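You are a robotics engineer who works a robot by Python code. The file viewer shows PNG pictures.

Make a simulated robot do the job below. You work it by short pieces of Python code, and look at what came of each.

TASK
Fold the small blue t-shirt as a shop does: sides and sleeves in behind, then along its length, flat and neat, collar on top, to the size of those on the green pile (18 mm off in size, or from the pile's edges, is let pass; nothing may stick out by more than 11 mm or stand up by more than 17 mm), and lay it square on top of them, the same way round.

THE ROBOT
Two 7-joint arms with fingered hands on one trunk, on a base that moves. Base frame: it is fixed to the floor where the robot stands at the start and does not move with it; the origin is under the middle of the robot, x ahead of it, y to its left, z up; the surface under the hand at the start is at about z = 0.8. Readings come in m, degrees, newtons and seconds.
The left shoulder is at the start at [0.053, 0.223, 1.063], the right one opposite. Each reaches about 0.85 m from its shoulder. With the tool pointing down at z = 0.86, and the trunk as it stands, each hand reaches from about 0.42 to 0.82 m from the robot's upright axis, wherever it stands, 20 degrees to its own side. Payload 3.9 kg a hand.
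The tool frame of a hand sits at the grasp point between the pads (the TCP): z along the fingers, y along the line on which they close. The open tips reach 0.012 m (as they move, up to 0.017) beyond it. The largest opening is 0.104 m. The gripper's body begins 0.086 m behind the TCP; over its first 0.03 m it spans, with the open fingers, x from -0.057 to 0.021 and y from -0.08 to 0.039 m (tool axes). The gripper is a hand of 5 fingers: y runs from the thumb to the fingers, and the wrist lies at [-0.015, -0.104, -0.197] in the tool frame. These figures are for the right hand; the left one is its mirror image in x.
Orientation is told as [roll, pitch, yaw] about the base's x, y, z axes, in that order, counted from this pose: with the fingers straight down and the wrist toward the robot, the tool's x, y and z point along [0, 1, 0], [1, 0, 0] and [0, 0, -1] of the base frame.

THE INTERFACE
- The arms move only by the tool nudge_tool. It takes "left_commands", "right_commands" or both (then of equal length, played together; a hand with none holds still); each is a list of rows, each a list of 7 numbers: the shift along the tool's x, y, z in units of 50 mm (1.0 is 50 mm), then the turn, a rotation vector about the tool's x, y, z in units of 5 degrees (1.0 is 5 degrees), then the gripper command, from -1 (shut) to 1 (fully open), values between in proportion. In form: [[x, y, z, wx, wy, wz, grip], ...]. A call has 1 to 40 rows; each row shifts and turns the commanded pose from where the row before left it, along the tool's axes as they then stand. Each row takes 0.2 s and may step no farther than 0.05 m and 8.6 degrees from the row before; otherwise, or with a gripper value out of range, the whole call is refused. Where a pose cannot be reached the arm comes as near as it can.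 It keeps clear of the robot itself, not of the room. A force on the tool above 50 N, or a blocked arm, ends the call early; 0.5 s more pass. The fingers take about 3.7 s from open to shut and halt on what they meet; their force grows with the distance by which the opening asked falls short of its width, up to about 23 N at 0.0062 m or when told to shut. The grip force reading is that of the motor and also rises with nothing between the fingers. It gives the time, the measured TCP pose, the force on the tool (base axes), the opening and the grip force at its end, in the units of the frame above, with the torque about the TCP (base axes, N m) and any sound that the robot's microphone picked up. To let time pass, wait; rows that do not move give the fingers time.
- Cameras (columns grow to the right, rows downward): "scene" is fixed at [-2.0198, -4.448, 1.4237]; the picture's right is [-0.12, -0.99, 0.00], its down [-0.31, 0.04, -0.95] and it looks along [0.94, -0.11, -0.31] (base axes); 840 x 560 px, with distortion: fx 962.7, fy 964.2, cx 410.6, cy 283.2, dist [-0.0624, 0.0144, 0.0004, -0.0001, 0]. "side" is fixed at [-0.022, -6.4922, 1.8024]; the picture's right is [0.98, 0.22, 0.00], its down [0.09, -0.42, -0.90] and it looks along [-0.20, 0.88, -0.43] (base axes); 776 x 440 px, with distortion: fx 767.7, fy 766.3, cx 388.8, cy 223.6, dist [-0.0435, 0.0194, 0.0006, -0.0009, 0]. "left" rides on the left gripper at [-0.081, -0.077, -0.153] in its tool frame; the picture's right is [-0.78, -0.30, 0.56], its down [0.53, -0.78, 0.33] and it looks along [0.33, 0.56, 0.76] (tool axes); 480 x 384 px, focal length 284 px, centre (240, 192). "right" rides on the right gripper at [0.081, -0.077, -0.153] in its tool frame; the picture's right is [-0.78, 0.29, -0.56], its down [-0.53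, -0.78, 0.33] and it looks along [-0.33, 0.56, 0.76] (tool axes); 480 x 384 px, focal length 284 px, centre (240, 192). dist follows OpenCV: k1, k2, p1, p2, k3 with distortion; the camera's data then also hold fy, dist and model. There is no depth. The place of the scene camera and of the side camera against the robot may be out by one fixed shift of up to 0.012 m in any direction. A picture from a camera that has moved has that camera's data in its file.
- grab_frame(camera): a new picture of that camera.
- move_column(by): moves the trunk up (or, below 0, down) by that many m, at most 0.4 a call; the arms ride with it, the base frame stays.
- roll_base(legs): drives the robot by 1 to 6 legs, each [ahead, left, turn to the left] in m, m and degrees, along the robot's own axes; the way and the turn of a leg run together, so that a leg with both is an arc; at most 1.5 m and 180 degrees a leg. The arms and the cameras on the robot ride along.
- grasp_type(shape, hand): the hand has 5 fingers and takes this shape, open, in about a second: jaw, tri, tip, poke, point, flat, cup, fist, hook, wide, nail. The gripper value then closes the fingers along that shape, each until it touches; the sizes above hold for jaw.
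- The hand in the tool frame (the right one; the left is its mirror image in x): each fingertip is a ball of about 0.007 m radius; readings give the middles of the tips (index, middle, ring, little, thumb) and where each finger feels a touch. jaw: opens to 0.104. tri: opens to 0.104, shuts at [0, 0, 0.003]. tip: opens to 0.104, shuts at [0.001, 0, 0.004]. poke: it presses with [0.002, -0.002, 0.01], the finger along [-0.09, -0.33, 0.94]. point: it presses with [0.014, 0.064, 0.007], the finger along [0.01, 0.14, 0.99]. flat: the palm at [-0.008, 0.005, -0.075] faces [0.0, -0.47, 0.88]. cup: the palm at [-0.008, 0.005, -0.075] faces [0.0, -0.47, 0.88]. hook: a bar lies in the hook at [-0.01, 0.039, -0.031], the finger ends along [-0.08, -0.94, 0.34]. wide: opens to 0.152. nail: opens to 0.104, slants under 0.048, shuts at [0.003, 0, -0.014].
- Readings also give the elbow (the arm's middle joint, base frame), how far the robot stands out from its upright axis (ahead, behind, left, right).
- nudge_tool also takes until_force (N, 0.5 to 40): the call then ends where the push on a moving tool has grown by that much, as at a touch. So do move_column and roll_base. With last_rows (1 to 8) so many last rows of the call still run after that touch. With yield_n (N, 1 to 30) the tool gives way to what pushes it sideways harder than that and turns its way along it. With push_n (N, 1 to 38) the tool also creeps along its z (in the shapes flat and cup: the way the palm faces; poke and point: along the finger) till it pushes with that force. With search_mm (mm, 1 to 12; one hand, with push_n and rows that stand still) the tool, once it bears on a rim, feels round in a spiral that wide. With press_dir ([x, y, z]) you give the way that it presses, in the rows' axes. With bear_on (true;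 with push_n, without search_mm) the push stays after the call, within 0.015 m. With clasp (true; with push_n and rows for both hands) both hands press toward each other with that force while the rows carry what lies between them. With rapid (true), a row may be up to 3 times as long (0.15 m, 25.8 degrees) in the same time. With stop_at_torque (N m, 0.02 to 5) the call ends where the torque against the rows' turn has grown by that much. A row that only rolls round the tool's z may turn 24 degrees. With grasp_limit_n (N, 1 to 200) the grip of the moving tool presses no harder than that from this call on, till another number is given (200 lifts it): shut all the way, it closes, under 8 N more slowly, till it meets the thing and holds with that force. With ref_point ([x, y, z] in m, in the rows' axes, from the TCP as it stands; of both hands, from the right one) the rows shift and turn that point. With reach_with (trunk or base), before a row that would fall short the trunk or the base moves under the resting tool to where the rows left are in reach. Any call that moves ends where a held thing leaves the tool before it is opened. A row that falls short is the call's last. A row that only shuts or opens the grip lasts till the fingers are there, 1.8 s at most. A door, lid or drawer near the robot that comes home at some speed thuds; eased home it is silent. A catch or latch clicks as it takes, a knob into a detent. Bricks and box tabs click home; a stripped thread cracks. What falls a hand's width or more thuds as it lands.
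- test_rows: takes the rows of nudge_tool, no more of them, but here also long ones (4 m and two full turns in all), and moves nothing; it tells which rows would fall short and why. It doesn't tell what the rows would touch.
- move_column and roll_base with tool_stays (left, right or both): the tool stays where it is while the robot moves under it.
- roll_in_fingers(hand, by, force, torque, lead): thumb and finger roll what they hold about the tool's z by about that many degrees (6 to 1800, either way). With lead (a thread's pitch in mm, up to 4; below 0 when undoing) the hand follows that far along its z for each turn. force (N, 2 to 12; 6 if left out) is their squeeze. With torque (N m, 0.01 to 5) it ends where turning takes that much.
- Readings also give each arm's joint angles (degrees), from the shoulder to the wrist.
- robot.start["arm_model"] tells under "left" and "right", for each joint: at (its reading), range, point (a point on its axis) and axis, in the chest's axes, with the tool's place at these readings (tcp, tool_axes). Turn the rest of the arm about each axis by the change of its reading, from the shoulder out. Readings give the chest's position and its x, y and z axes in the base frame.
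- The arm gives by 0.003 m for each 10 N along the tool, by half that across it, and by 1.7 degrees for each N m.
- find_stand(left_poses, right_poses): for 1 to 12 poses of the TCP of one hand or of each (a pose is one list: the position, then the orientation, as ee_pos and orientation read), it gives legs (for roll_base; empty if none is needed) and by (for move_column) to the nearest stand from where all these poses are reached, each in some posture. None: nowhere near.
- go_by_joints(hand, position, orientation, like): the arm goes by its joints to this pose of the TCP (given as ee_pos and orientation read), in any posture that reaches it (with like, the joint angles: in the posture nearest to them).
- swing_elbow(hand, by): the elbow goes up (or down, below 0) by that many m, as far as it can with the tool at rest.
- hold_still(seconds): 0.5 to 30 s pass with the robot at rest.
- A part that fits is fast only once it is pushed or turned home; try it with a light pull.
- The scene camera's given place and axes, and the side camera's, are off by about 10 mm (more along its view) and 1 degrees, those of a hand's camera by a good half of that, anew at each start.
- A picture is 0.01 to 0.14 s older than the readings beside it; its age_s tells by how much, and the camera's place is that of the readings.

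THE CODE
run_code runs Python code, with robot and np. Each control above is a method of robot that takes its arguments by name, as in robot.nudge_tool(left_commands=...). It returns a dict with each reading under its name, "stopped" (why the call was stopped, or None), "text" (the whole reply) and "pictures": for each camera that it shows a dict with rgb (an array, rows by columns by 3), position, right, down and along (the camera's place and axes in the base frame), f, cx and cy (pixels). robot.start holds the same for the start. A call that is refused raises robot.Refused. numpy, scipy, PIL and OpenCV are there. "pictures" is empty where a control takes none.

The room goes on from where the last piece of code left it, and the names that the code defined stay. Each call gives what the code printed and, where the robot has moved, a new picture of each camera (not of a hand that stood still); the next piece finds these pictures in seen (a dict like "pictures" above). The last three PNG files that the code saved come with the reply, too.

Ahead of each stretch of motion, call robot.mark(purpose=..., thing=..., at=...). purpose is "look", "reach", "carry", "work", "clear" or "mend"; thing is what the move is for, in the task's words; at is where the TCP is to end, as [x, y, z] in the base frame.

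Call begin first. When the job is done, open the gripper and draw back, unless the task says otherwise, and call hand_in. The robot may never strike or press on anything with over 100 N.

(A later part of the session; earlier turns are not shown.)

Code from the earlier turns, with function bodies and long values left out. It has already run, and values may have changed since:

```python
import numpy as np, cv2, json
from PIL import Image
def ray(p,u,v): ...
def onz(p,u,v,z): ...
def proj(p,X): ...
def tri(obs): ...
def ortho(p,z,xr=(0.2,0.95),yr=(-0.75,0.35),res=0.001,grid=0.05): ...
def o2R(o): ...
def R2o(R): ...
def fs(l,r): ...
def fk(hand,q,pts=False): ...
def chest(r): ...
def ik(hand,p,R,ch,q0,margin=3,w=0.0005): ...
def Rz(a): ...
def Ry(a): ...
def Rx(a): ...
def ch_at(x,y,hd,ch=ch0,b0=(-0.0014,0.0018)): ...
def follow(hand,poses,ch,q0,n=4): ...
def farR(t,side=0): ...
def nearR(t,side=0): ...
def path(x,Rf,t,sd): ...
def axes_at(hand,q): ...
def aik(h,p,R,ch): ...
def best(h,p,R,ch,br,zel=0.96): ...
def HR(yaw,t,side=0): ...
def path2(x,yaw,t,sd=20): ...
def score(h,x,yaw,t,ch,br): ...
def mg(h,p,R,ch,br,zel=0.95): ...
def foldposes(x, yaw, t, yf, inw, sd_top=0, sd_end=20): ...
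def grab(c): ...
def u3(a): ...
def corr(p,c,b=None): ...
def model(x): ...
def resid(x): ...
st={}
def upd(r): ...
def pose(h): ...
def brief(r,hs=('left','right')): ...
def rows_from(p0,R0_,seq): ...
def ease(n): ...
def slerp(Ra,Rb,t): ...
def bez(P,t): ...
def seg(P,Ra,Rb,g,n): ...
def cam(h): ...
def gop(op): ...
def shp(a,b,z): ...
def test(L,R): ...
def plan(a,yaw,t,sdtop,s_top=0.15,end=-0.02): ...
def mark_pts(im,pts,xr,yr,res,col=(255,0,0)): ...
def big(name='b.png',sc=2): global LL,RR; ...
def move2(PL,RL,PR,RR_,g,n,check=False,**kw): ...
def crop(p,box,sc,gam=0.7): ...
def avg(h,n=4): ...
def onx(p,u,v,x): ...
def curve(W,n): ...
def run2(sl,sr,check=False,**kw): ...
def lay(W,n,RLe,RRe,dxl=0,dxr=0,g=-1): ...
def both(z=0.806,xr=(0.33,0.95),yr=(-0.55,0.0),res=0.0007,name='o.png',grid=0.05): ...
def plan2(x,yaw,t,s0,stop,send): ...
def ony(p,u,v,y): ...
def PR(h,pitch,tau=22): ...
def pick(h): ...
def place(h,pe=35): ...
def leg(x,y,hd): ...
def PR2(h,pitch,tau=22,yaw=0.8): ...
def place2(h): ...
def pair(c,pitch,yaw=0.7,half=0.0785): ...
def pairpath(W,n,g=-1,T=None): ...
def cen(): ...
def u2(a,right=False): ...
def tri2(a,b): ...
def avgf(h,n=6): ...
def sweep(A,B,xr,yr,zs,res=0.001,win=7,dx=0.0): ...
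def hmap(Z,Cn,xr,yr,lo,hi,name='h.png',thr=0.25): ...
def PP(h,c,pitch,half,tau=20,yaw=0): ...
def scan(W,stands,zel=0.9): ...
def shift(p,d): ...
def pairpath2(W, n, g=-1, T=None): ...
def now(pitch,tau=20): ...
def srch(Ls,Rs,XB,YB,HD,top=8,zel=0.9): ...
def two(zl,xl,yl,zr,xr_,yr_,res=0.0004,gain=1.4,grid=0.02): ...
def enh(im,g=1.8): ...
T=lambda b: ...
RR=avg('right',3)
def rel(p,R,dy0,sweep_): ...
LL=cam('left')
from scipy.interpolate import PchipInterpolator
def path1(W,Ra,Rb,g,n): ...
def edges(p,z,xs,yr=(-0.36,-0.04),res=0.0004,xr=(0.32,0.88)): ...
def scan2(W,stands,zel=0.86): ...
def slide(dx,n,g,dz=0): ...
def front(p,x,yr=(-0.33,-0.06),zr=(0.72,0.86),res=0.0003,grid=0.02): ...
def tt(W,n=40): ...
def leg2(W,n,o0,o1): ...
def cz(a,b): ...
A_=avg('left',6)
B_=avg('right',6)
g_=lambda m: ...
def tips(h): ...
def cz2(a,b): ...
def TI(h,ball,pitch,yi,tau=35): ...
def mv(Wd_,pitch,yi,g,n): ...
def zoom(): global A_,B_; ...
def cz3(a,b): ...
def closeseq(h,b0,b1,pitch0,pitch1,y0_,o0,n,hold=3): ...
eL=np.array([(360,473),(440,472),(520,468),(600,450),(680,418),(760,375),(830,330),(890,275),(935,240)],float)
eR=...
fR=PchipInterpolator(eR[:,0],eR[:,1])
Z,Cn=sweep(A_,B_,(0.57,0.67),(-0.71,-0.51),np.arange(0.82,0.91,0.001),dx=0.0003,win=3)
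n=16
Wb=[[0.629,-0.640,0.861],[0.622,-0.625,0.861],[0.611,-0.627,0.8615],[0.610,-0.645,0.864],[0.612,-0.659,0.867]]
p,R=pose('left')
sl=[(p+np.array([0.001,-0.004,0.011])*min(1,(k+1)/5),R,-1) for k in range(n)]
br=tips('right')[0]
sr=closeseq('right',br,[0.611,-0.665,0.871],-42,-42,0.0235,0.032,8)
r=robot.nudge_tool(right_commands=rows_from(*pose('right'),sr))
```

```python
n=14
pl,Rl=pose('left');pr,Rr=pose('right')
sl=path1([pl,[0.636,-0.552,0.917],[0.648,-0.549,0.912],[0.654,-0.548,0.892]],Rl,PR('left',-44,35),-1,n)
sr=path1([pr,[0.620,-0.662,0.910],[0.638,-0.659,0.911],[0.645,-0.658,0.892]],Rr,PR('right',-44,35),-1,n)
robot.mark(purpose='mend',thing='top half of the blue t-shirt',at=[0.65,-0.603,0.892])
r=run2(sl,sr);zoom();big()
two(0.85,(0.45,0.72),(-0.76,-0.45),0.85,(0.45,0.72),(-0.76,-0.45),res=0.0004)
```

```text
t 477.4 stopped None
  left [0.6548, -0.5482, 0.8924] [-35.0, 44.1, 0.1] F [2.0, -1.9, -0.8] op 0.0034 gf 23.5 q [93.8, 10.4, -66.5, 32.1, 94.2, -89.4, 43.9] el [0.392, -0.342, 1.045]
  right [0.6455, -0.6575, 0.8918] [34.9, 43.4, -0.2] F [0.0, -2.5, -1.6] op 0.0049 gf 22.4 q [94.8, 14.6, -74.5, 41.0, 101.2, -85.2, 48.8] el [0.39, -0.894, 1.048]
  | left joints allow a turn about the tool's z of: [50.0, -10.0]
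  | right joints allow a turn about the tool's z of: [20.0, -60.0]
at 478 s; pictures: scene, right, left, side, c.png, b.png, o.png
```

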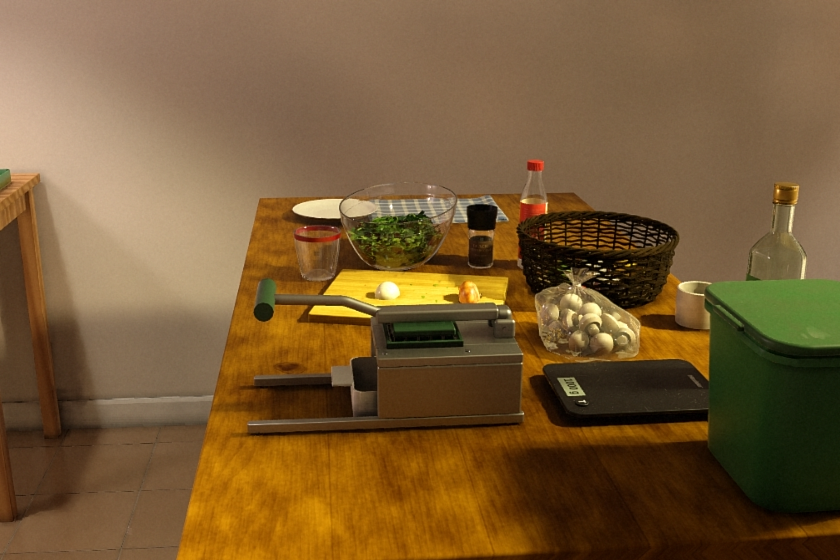

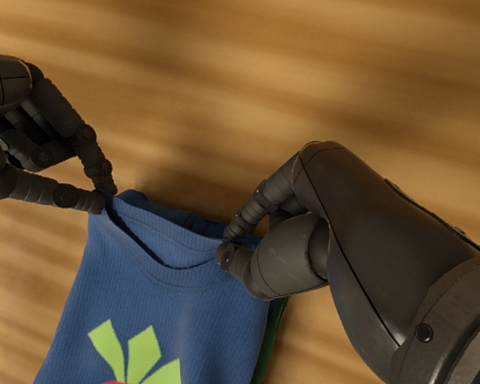

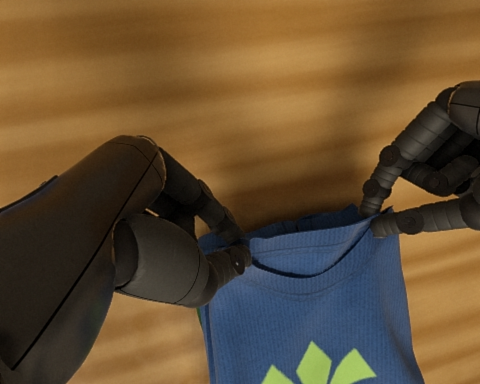

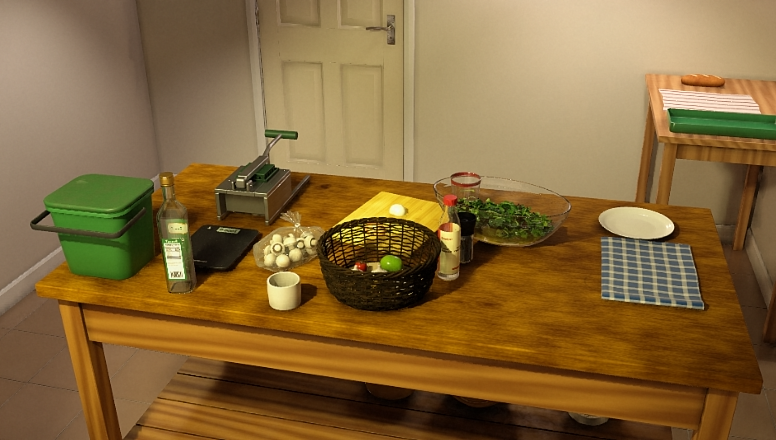

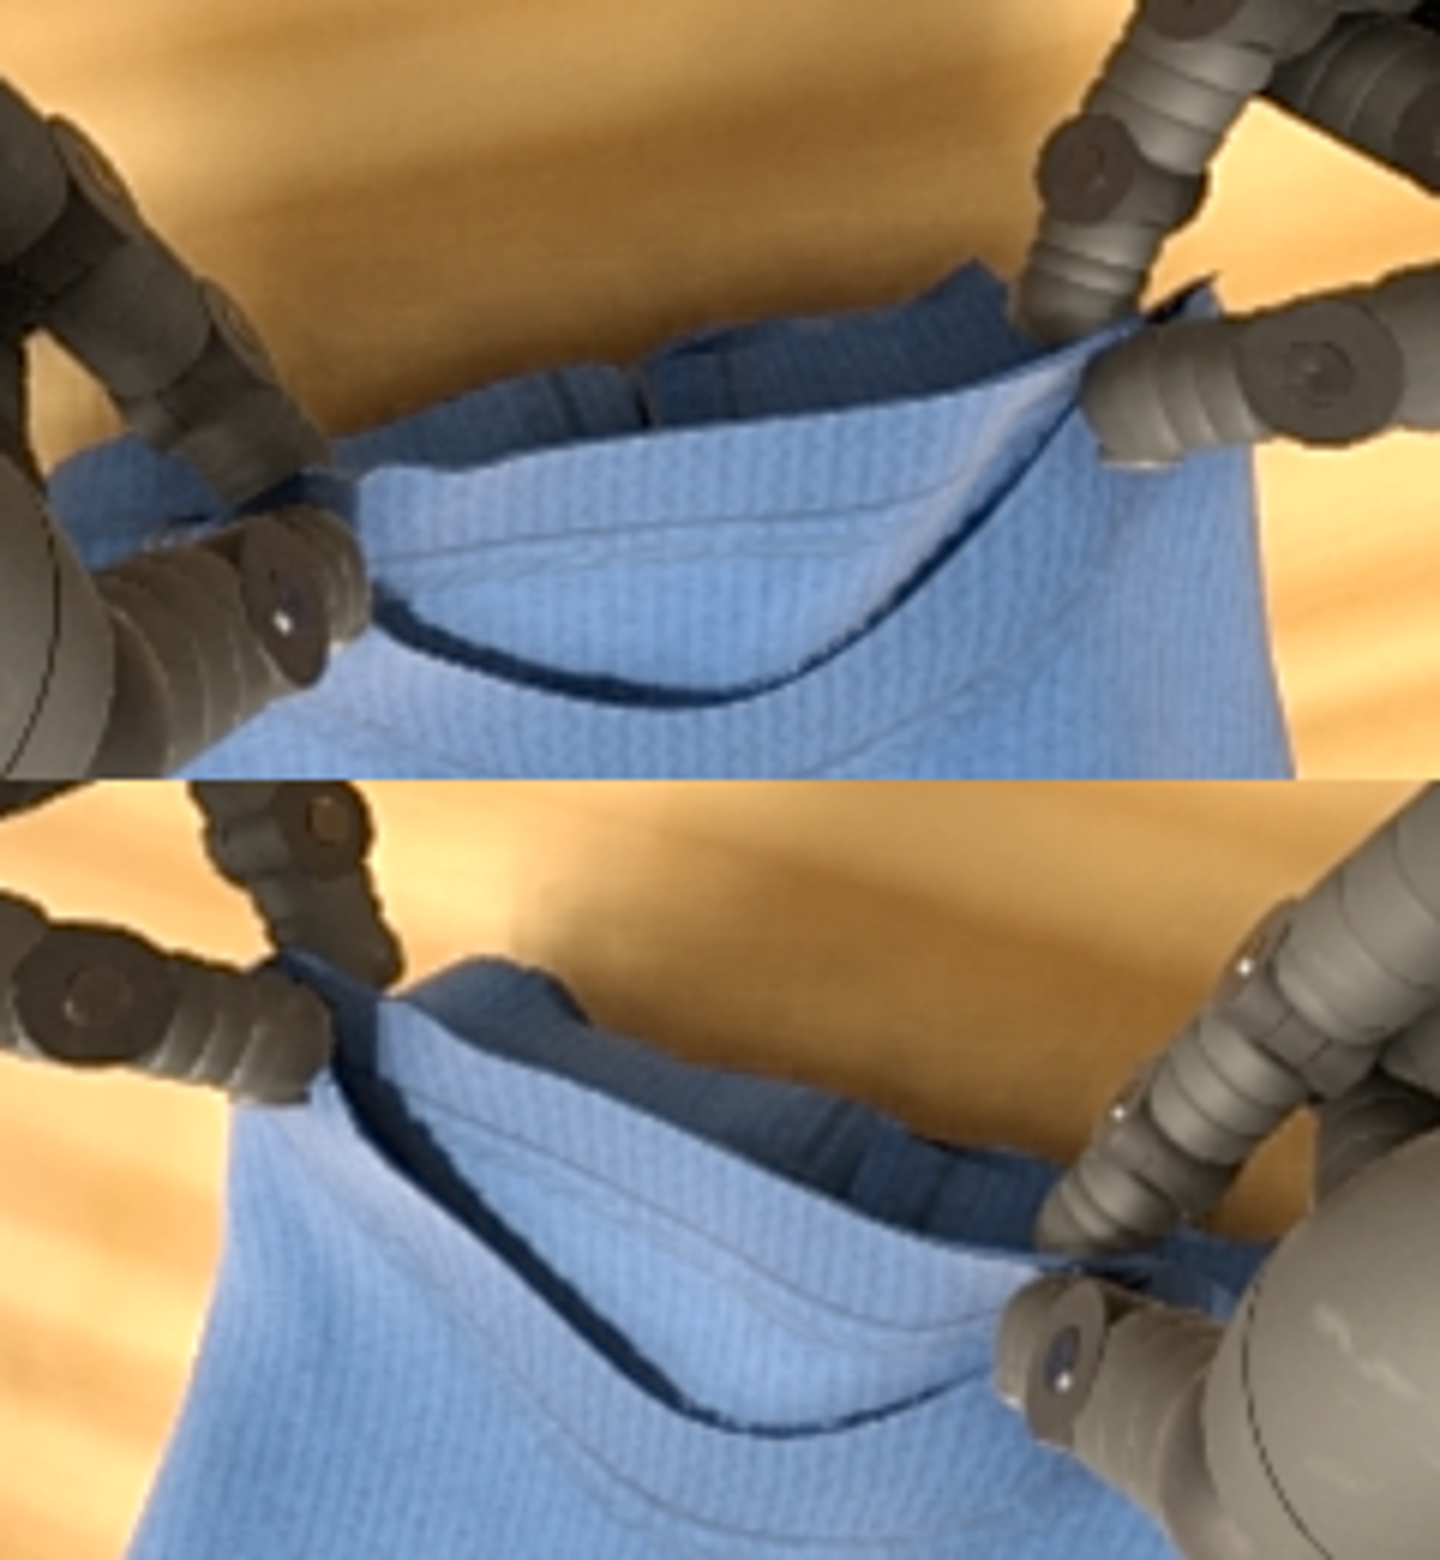

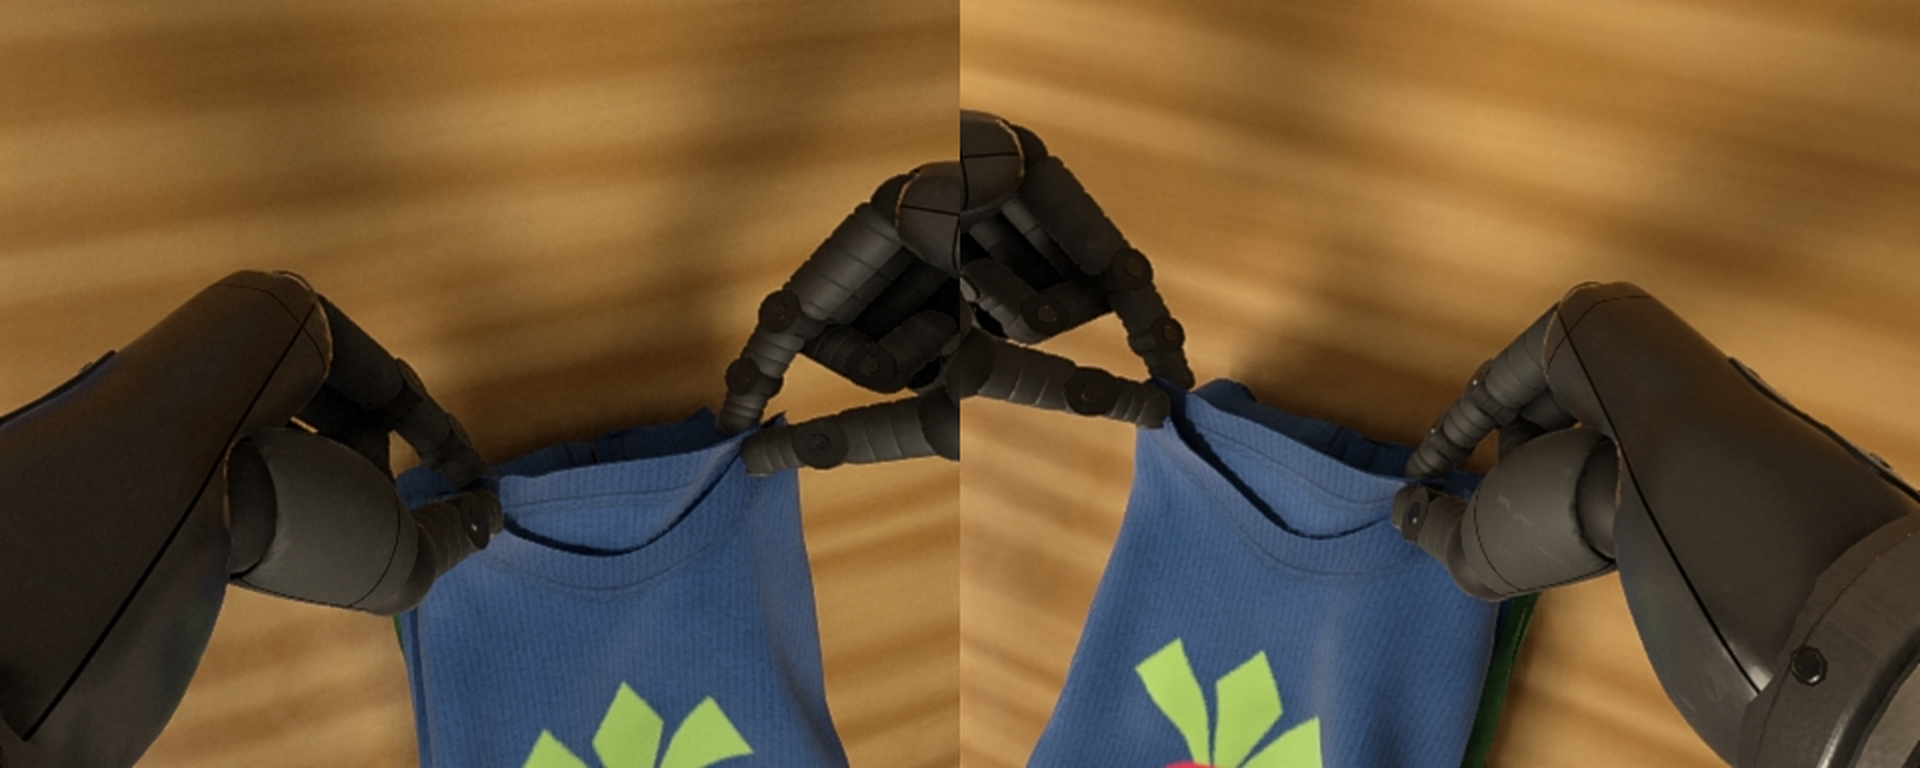

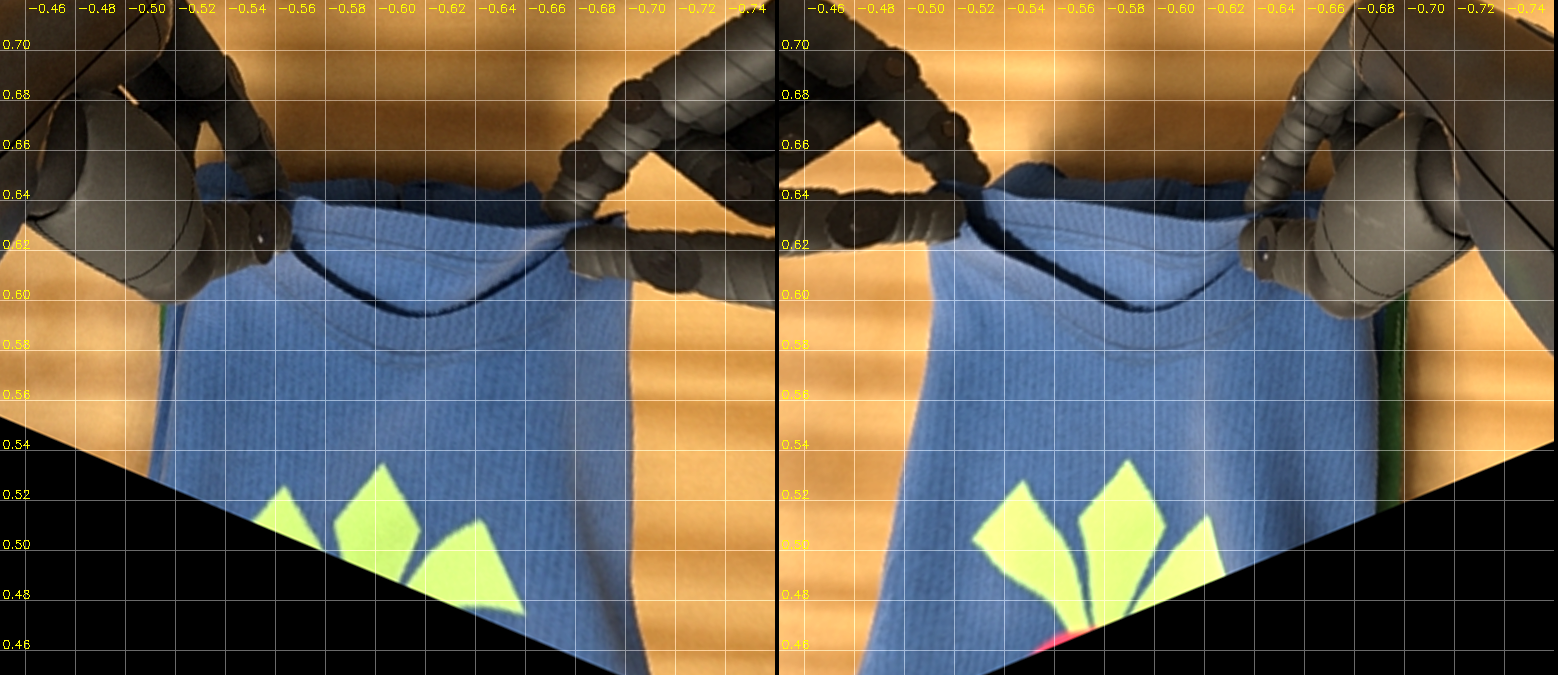

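```python
for nm,a,b in [('leafM',(624,682),(1264,650)),('leafL',(543,730),(1180,637)),('leafR',(712,697),(1319,717))]:
    print(nm,tri2(a,b))
print(cz3((655,360),(905,1130)),cz3((975,260),(1190,1225)),cz3((1215,272),(1165,1262)))
Z,Cn=sweep(A_,B_,(0.46,0.66),(-0.72,-0.49),np.arange(0.83,0.91,0.001),dx=0.0005,win=4);hmap(Z,Cn,(0.46,0.66),(-0.72,-0.49),0.84,0.90)
Image.fromarray(np.hstack([g_(A_['rgb'][220:384,170:430]),g_(B_['rgb'][220:384,40:300])])).resize((2080,656),Image.BICUBIC).save('c.png')
print(LL['position'],RR['position'])
```

```text
leafM (array([ 0.5505, -0.5973,  0.8684]), np.float64(0.0004))
leafL (array([ 0.5451, -0.5601,  0.8713]), np.float64(0.0005))
leafR (array([ 0.5383, -0.6292,  0.878 ]), np.float64(0.0002))
(array([ 0.6451, -0.6137,  0.847 ]), np.float64(0.0004)) (array([ 0.6482, -0.6578,  0.8582]), np.float64(0.0015)) (array([ 0.655 , -0.6604,  0.9014]), np.float64(0.0001))
[ 0.71808718 -0.53234547  1.06566708] [ 0.71136882 -0.67959929  1.07466591]
at 478 s; pictures: h.png
```

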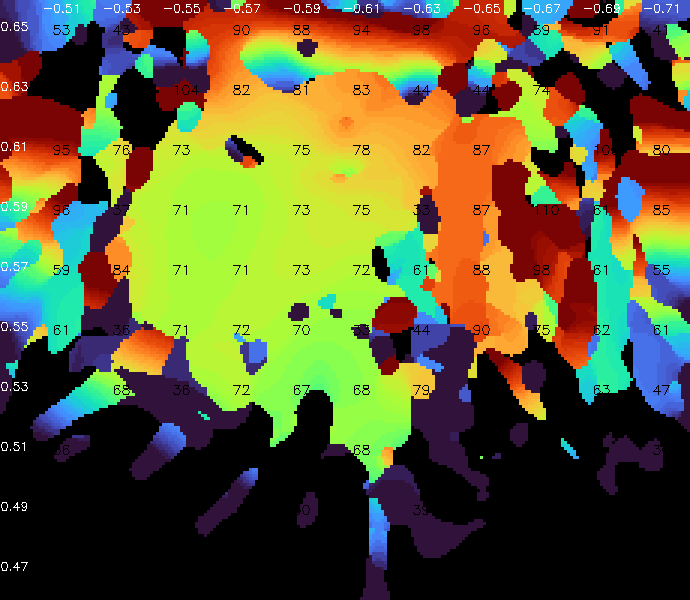

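```python
n=6
pl,Rl=pose('left');pr,Rr=pose('right')
sl=path1([pl,[0.658,-0.549,0.866]],Rl,PR('left',-44,35),-1,n)
sr=path1([pr,[0.648,-0.661,0.866]],Rr,PR('right',-44,35),-1,n)
robot.mark(purpose='mend',thing='top half of the blue t-shirt',at=[0.653,-0.605,0.866])
r=run2(sl,sr);zoom();big()
two(0.855,(0.45,0.72),(-0.76,-0.45),0.855,(0.45,0.72),(-0.76,-0.45),res=0.0004)
Z,Cn=sweep(A_,B_,(0.46,0.66),(-0.72,-0.49),np.arange(0.83,0.91,0.001),dx=0.0005,win=4);hmap(Z,Cn,(0.46,0.66),(-0.72,-0.49),0.84,0.90)
```

```text
t 480.9 stopped None
  left [0.6576, -0.5484, 0.8655] [-35.0, 44.1, 0.1] F [1.9, -1.4, -0.7] op 0.0034 gf 22.9 q [91.8, 9.3, -66.4, 29.6, 93.3, -87.5, 41.5] el [0.392, -0.349, 1.033]
  right [0.6477, -0.6611, 0.8667] [35.1, 44.6, 0.0] F [-0.4, -2.3, -1.7] op 0.0049 gf 22.7 q [92.7, 13.3, -74.1, 37.3, 100.7, -84.8, 46.0] el [0.391, -0.886, 1.036]
  | left joints allow a turn about the tool's z of: [50.0, -10.0]
  | right joints allow a turn about the tool's z of: [20.0, -60.0]
at 486 s; pictures: scene, right, left, side, b.png, o.png, h.png
```

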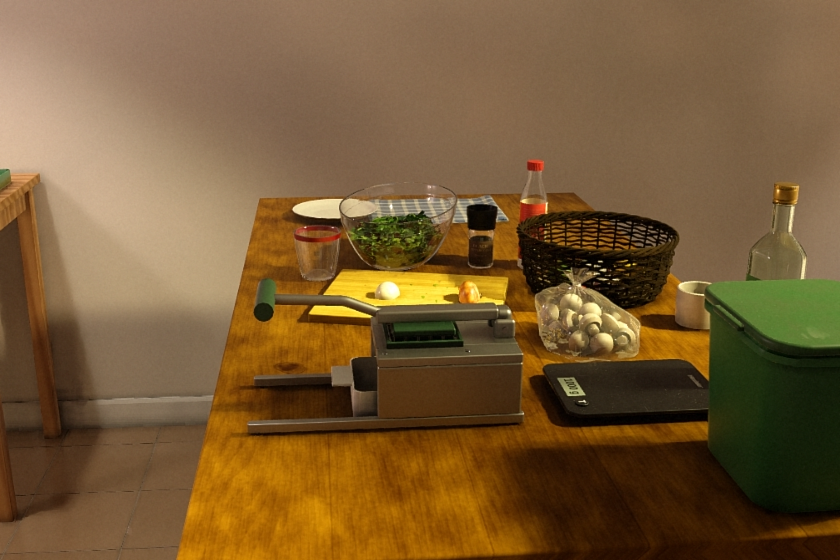

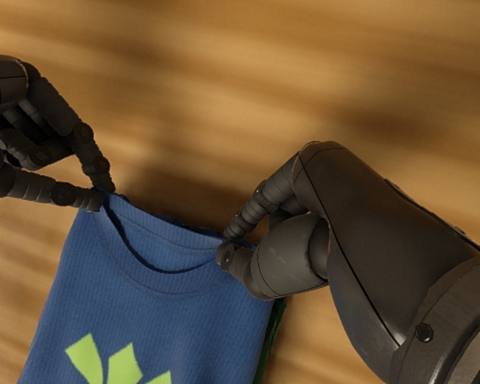

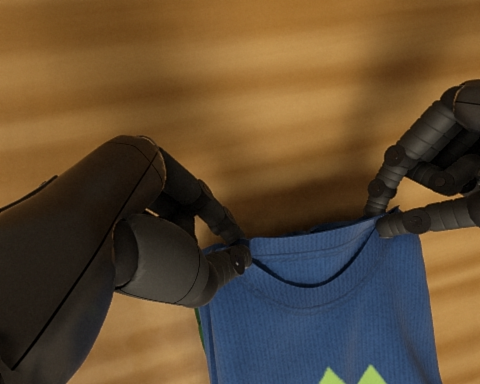

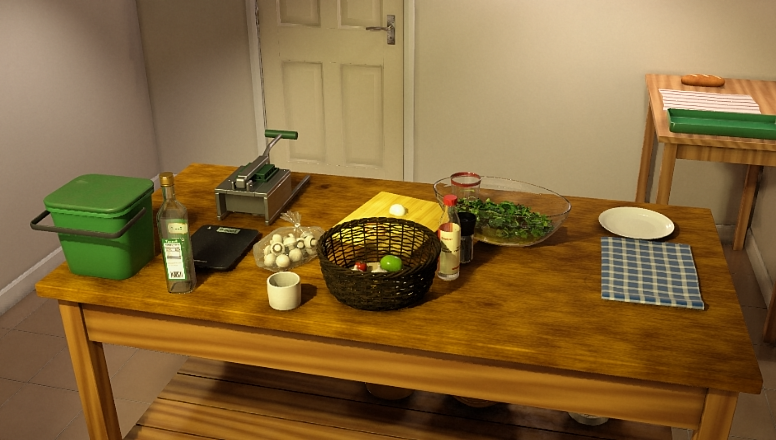

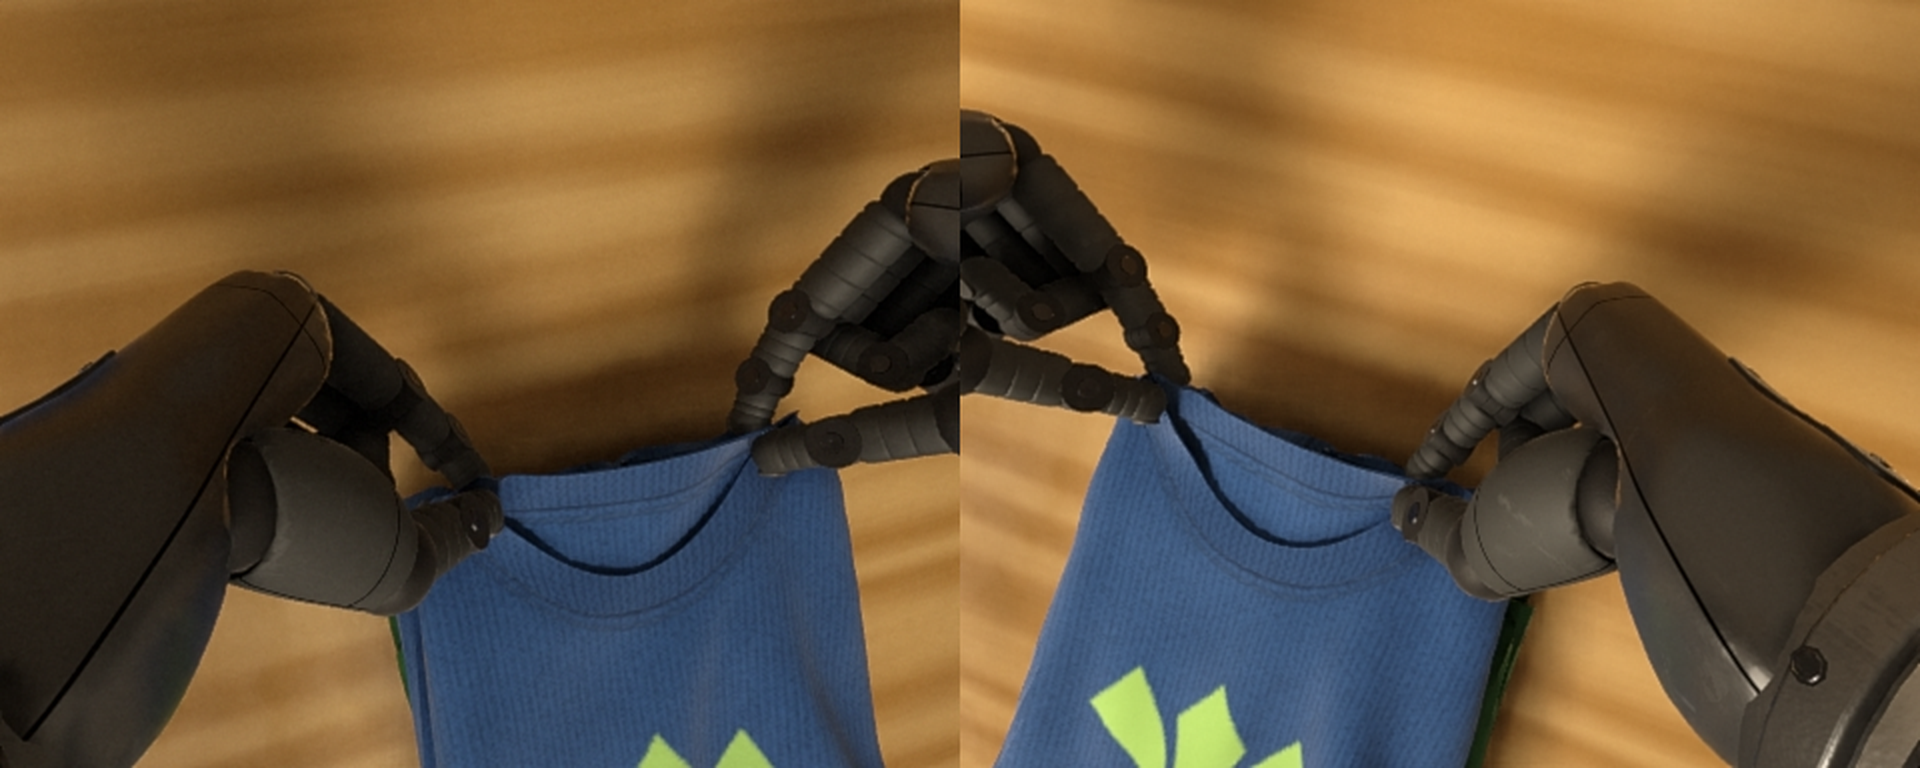

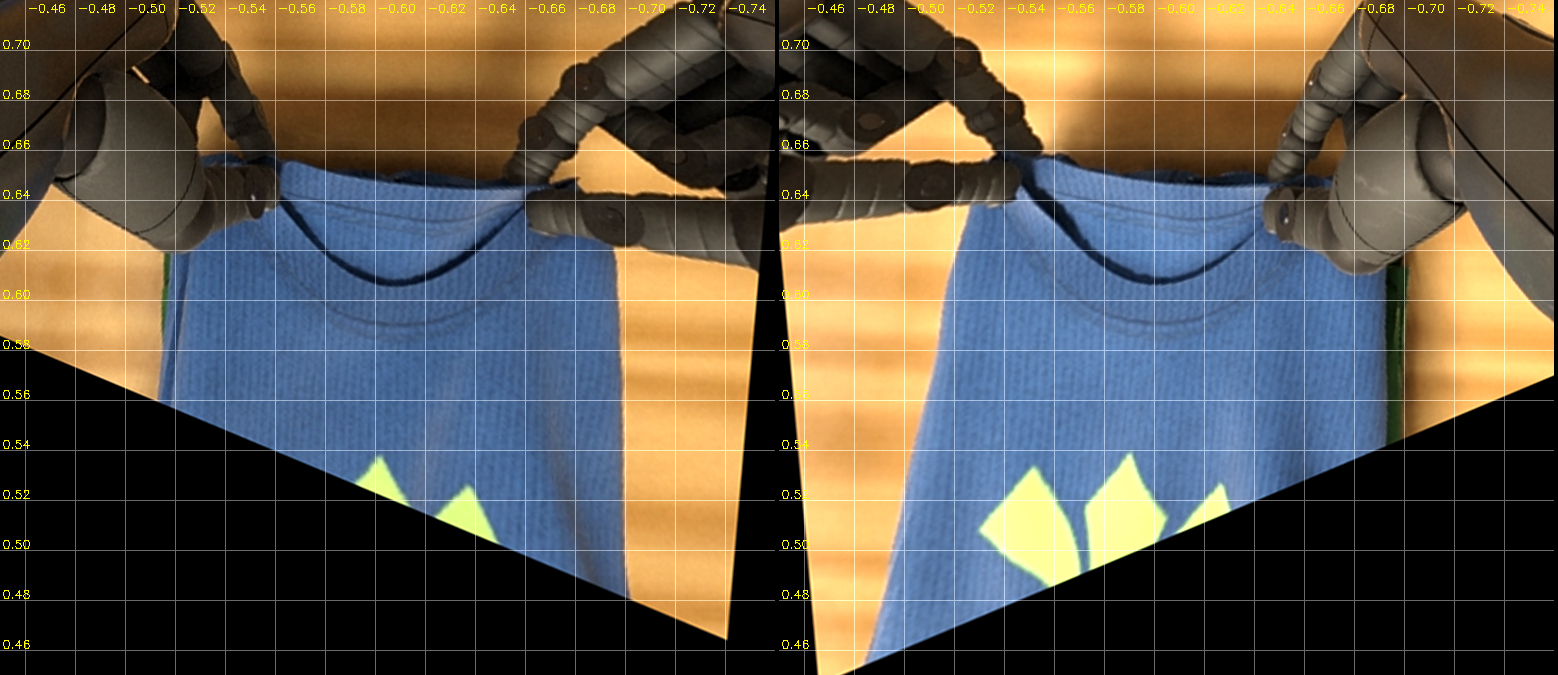

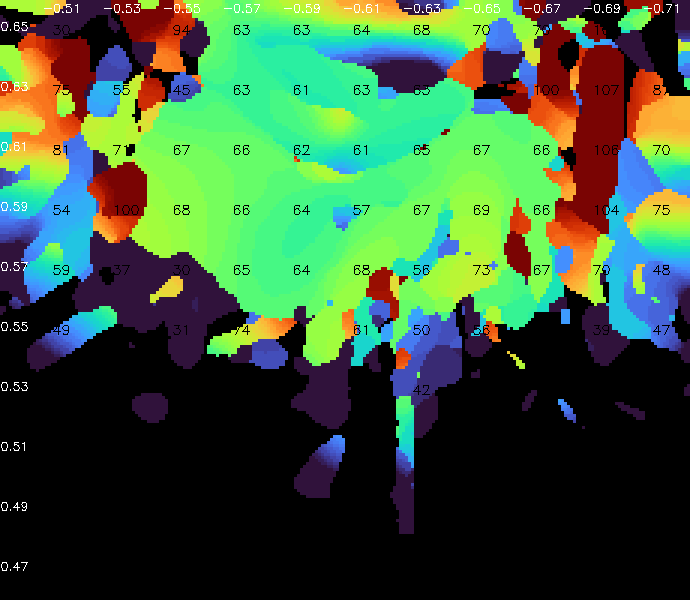

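```python
yb=st['robot x, y, heading'][1]
scan2([[x_,-0.605,0.862,p_,0.05,t_] for x_ in (0.41,0.45) for p_ in (0,-15) for t_ in (25,35)],[(0.0153,yb),(-0.04,yb)])
scan2([[0.48,-0.605,1.03,p_,0.13,25] for p_ in (0,-10,-20)],[(0.0153,yb)])
pl,Rl=pose('left');pr,Rr=pose('right')
g=gop(0.02)
def rel(h,p,R):
    s=1 if h=='left' else -1
    out=[(p+np.array([0,0,0.001*k]),R,g) for k in (1,2,3)]
    return out+path1([out[-1][0],p+[0.014,0.004*s,0.005],p+[0.024,0.014*s,0.016],p+[0.018,0.03*s,0.05]],R,PR(h,-34,35),g,7)
sl=rel('left',pl,Rl);sr=rel('right',pr,Rr)
print(test(sl,sr))
```

```text
0.0153 -0.6049 [3, 2, 12, 10, 10, 10, 20, 18]
-0.04 -0.6049 [13, 13, 23, 21, 22, 21, 32, 30]
0.0153 -0.6049 [20, 28, 36]
every row is in reach
at 491 s; pictures: scene, side
```

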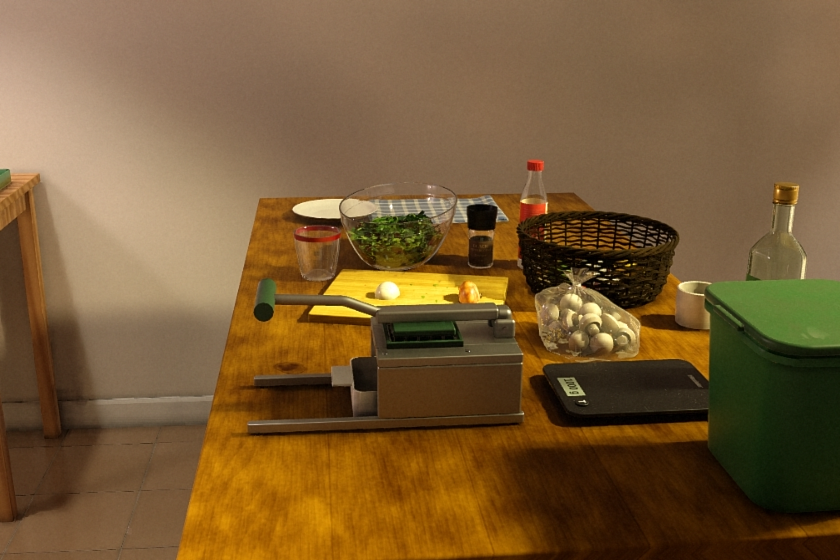

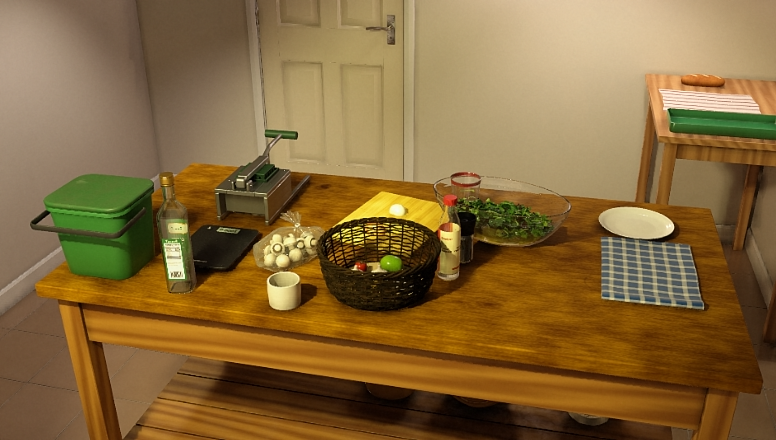

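```python
def rel(h,p,R):
    s=1 if h=='left' else -1
    out=[(p+np.array([0,0,0.001*k]),R,g) for k in (1,2,3,4)]
    a=path1([out[-1][0],p+[0.014,0.004*s,0.005],p+[0.024,0.014*s,0.016],p+[0.018,0.03*s,0.05]],R,PR(h,-34,35),g,8)
    b=path1([a[-1][0],[0.62,-0.605+0.11*s,0.98],[0.49,-0.605+0.125*s,1.02]],a[-1][1],PR(h,-8,25),g,12)
    return out+a+b
sl=rel('left',pl,Rl);sr=rel('right',pr,Rr)
robot.mark(purpose='clear',thing='collar of the blue t-shirt',at=[0.49,-0.605,1.02])
r=run2(sl,sr);big()
two(0.86,(0.35,0.72),(-0.76,-0.45),0.86,(0.35,0.72),(-0.76,-0.45),res=0.0004)
A_=avg('left',6);B_=avg('right',6)
Z,Cn=sweep(A_,B_,(0.38,0.68),(-0.73,-0.48),np.arange(0.80,0.91,0.001),dx=0.002,win=5);hmap(Z,Cn,(0.38,0.68),(-0.73,-0.48),0.83,0.90)
```

```text
t 496.9 stopped None
  left [0.4891, -0.4793, 1.0203] [-25.1, 7.9, 0.3] F [1.2, -0.4, -0.8] op 0.0205 gf 0.0 q [99.7, 51.7, -63.1, 116.0, 84.2, -82.7, 74.5] el [0.283, -0.138, 1.077]
  right [0.4896, -0.7301, 1.0189] [24.8, 7.8, 0.1] F [0.0, -1.2, -0.8] op 0.0205 gf 0.0 q [107.0, 52.9, -72.4, 116.1, 86.4, -77.7, 75.5] el [0.279, -1.08, 1.101]
  | left joints allow a turn about the tool's z of: [200.0, -140.0]
  | right joints allow a turn about the tool's z of: [140.0, -200.0]
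at 497 s; pictures: scene, right, left, side, b.png, o.png, h.png
```

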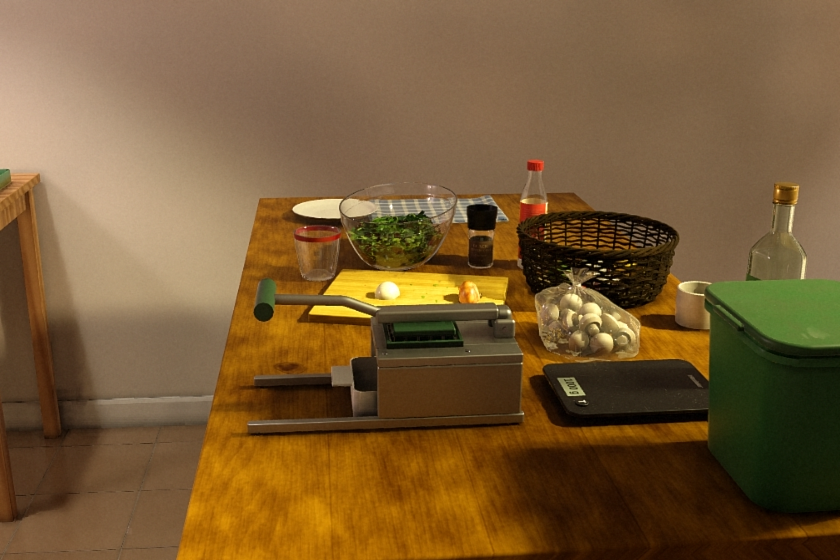

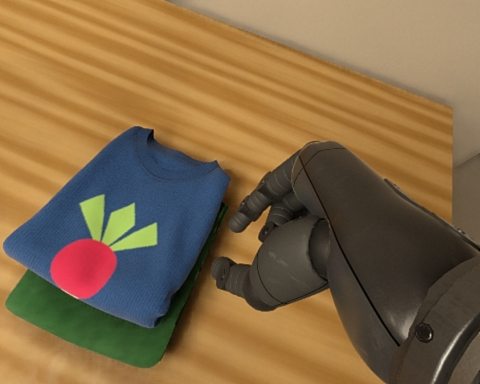

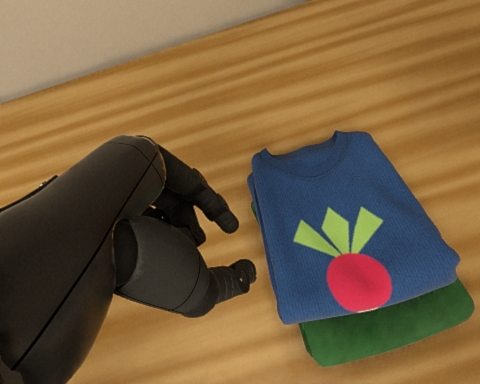

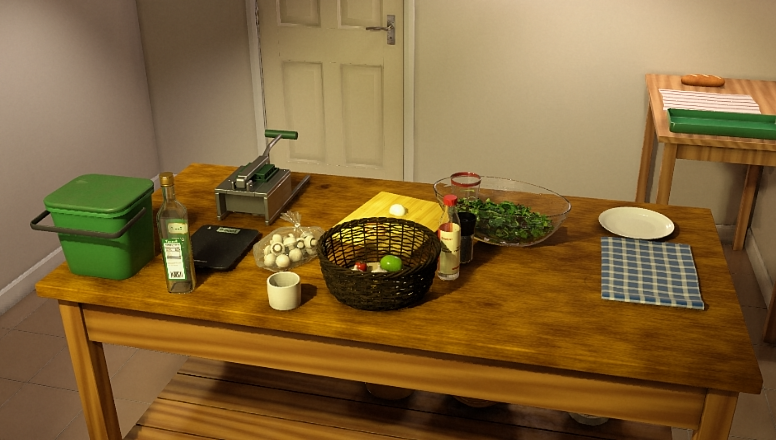

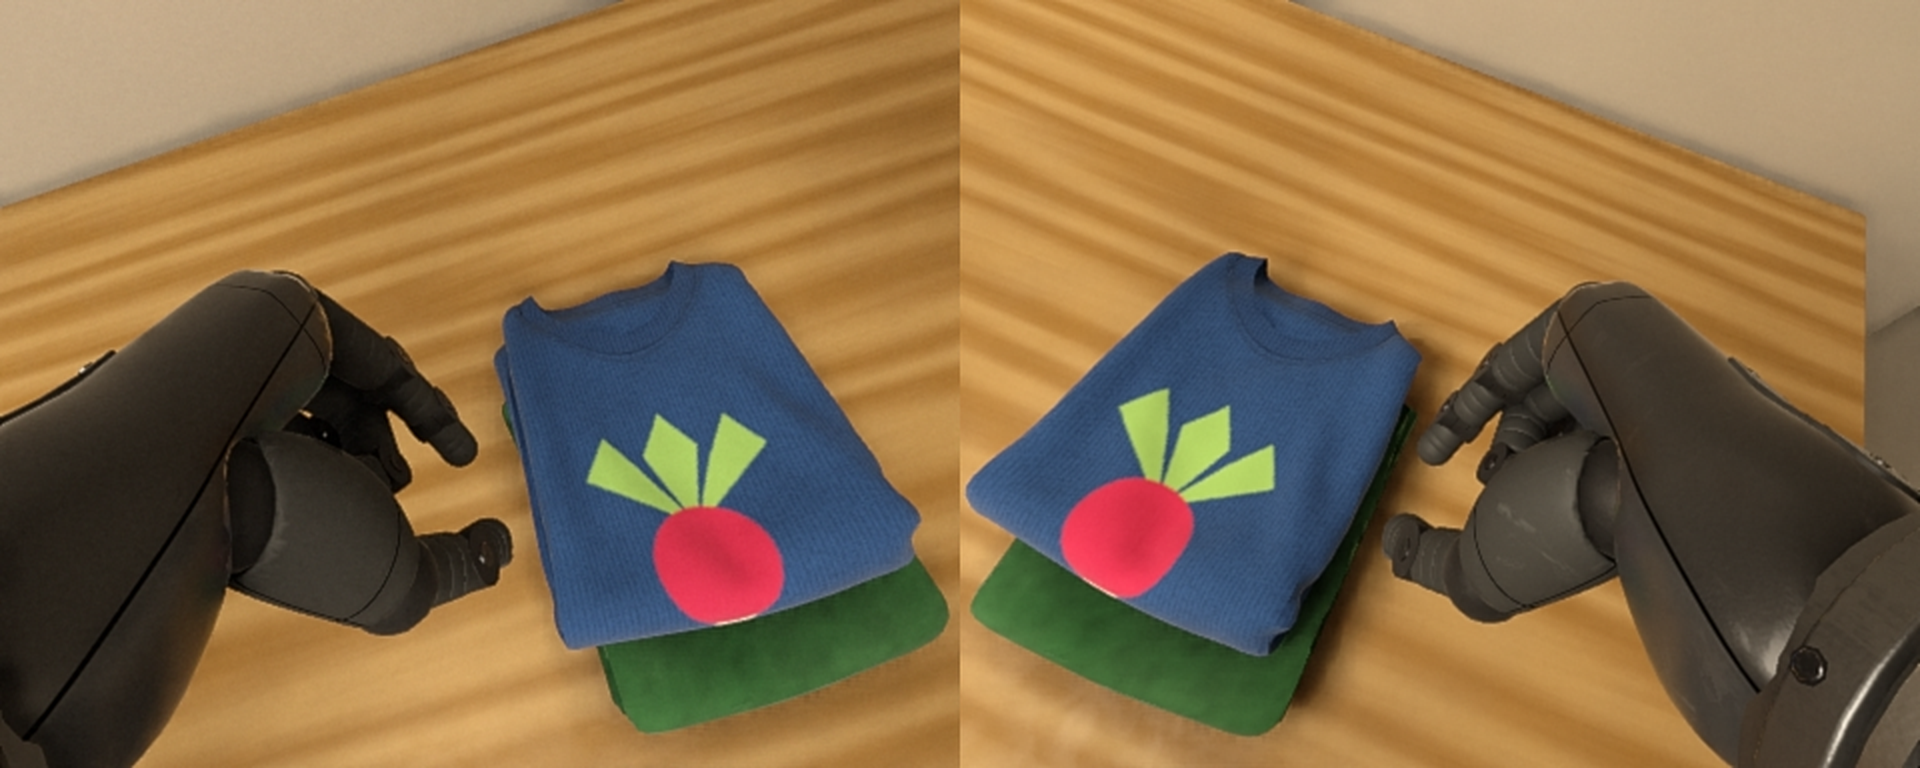

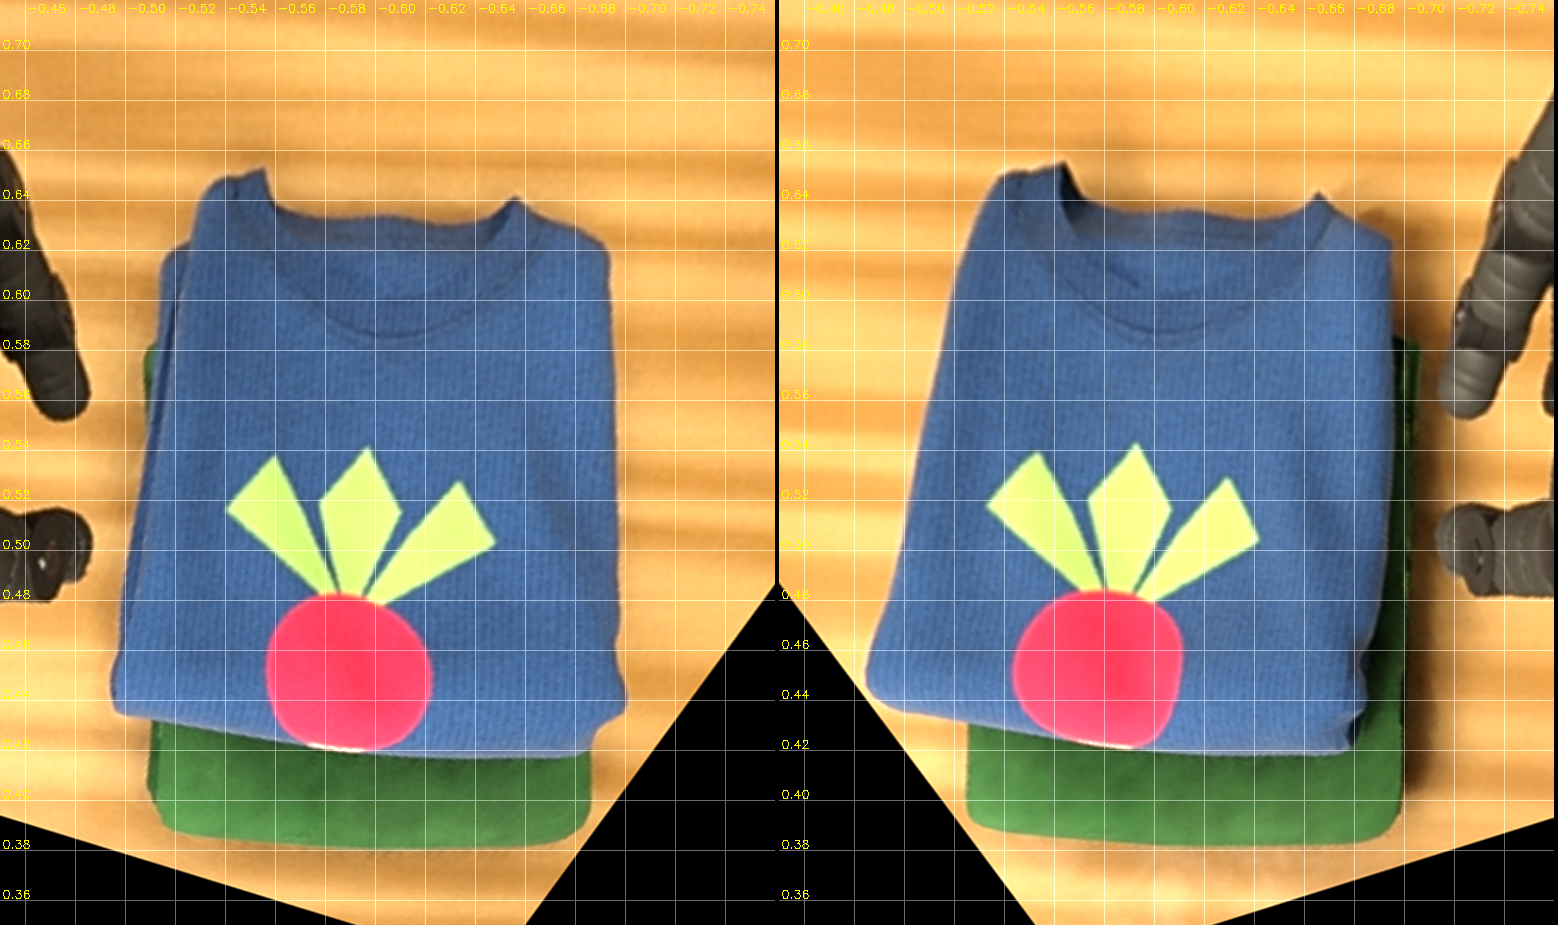

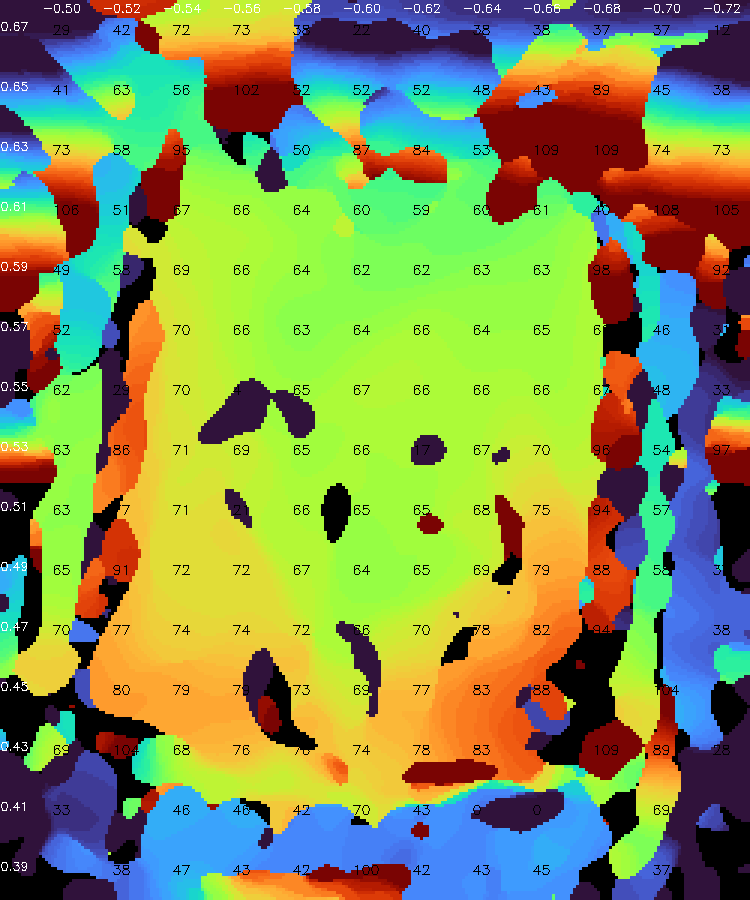

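```python
g2=lambda m:(255*(np.clip(m/255*1.5,0,1))**0.75).astype('u1')
Image.fromarray(np.hstack([g2(A_['rgb'][120:380,235:480]),g2(B_['rgb'][120:380,0:245])])).resize((1960,1040),Image.BICUBIC).save('c.png')
Image.fromarray(np.hstack([g2(A_['rgb'][225:305,400:480]),g2(B_['rgb'][255:335,115:195])])).resize((1920,960),Image.BICUBIC).save('d.png')
print(LL['position'],RR['position'])
for nm,a,b in [('Lpk',(530,296),(1267,258)),('Rpk',(673,260),(1393,319)),('leafM',(658,413),(1228,405)),('leafLo',(586,481),(1118,406)),('leafRo',(767,440),(1274,489))]:
    print(nm,tri2(a,b))
```

```text
[ 0.43799302 -0.4930863   1.19764858] [ 0.43757002 -0.72040475  1.20709758]
Lpk (array([ 0.6635, -0.5579,  0.8452]), np.float64(0.0012))
Rpk (array([ 0.6508, -0.6639,  0.8464]), np.float64(0.0012))
leafM (array([ 0.5395, -0.5955,  0.868 ]), np.float64(0.0008))
leafLo (array([ 0.5147, -0.5387,  0.8711]), np.float64(0.0005))
leafRo (array([ 0.5017, -0.6445,  0.8692]), np.float64(0.0004))
at 497 s; pictures: c.png, d.png
```

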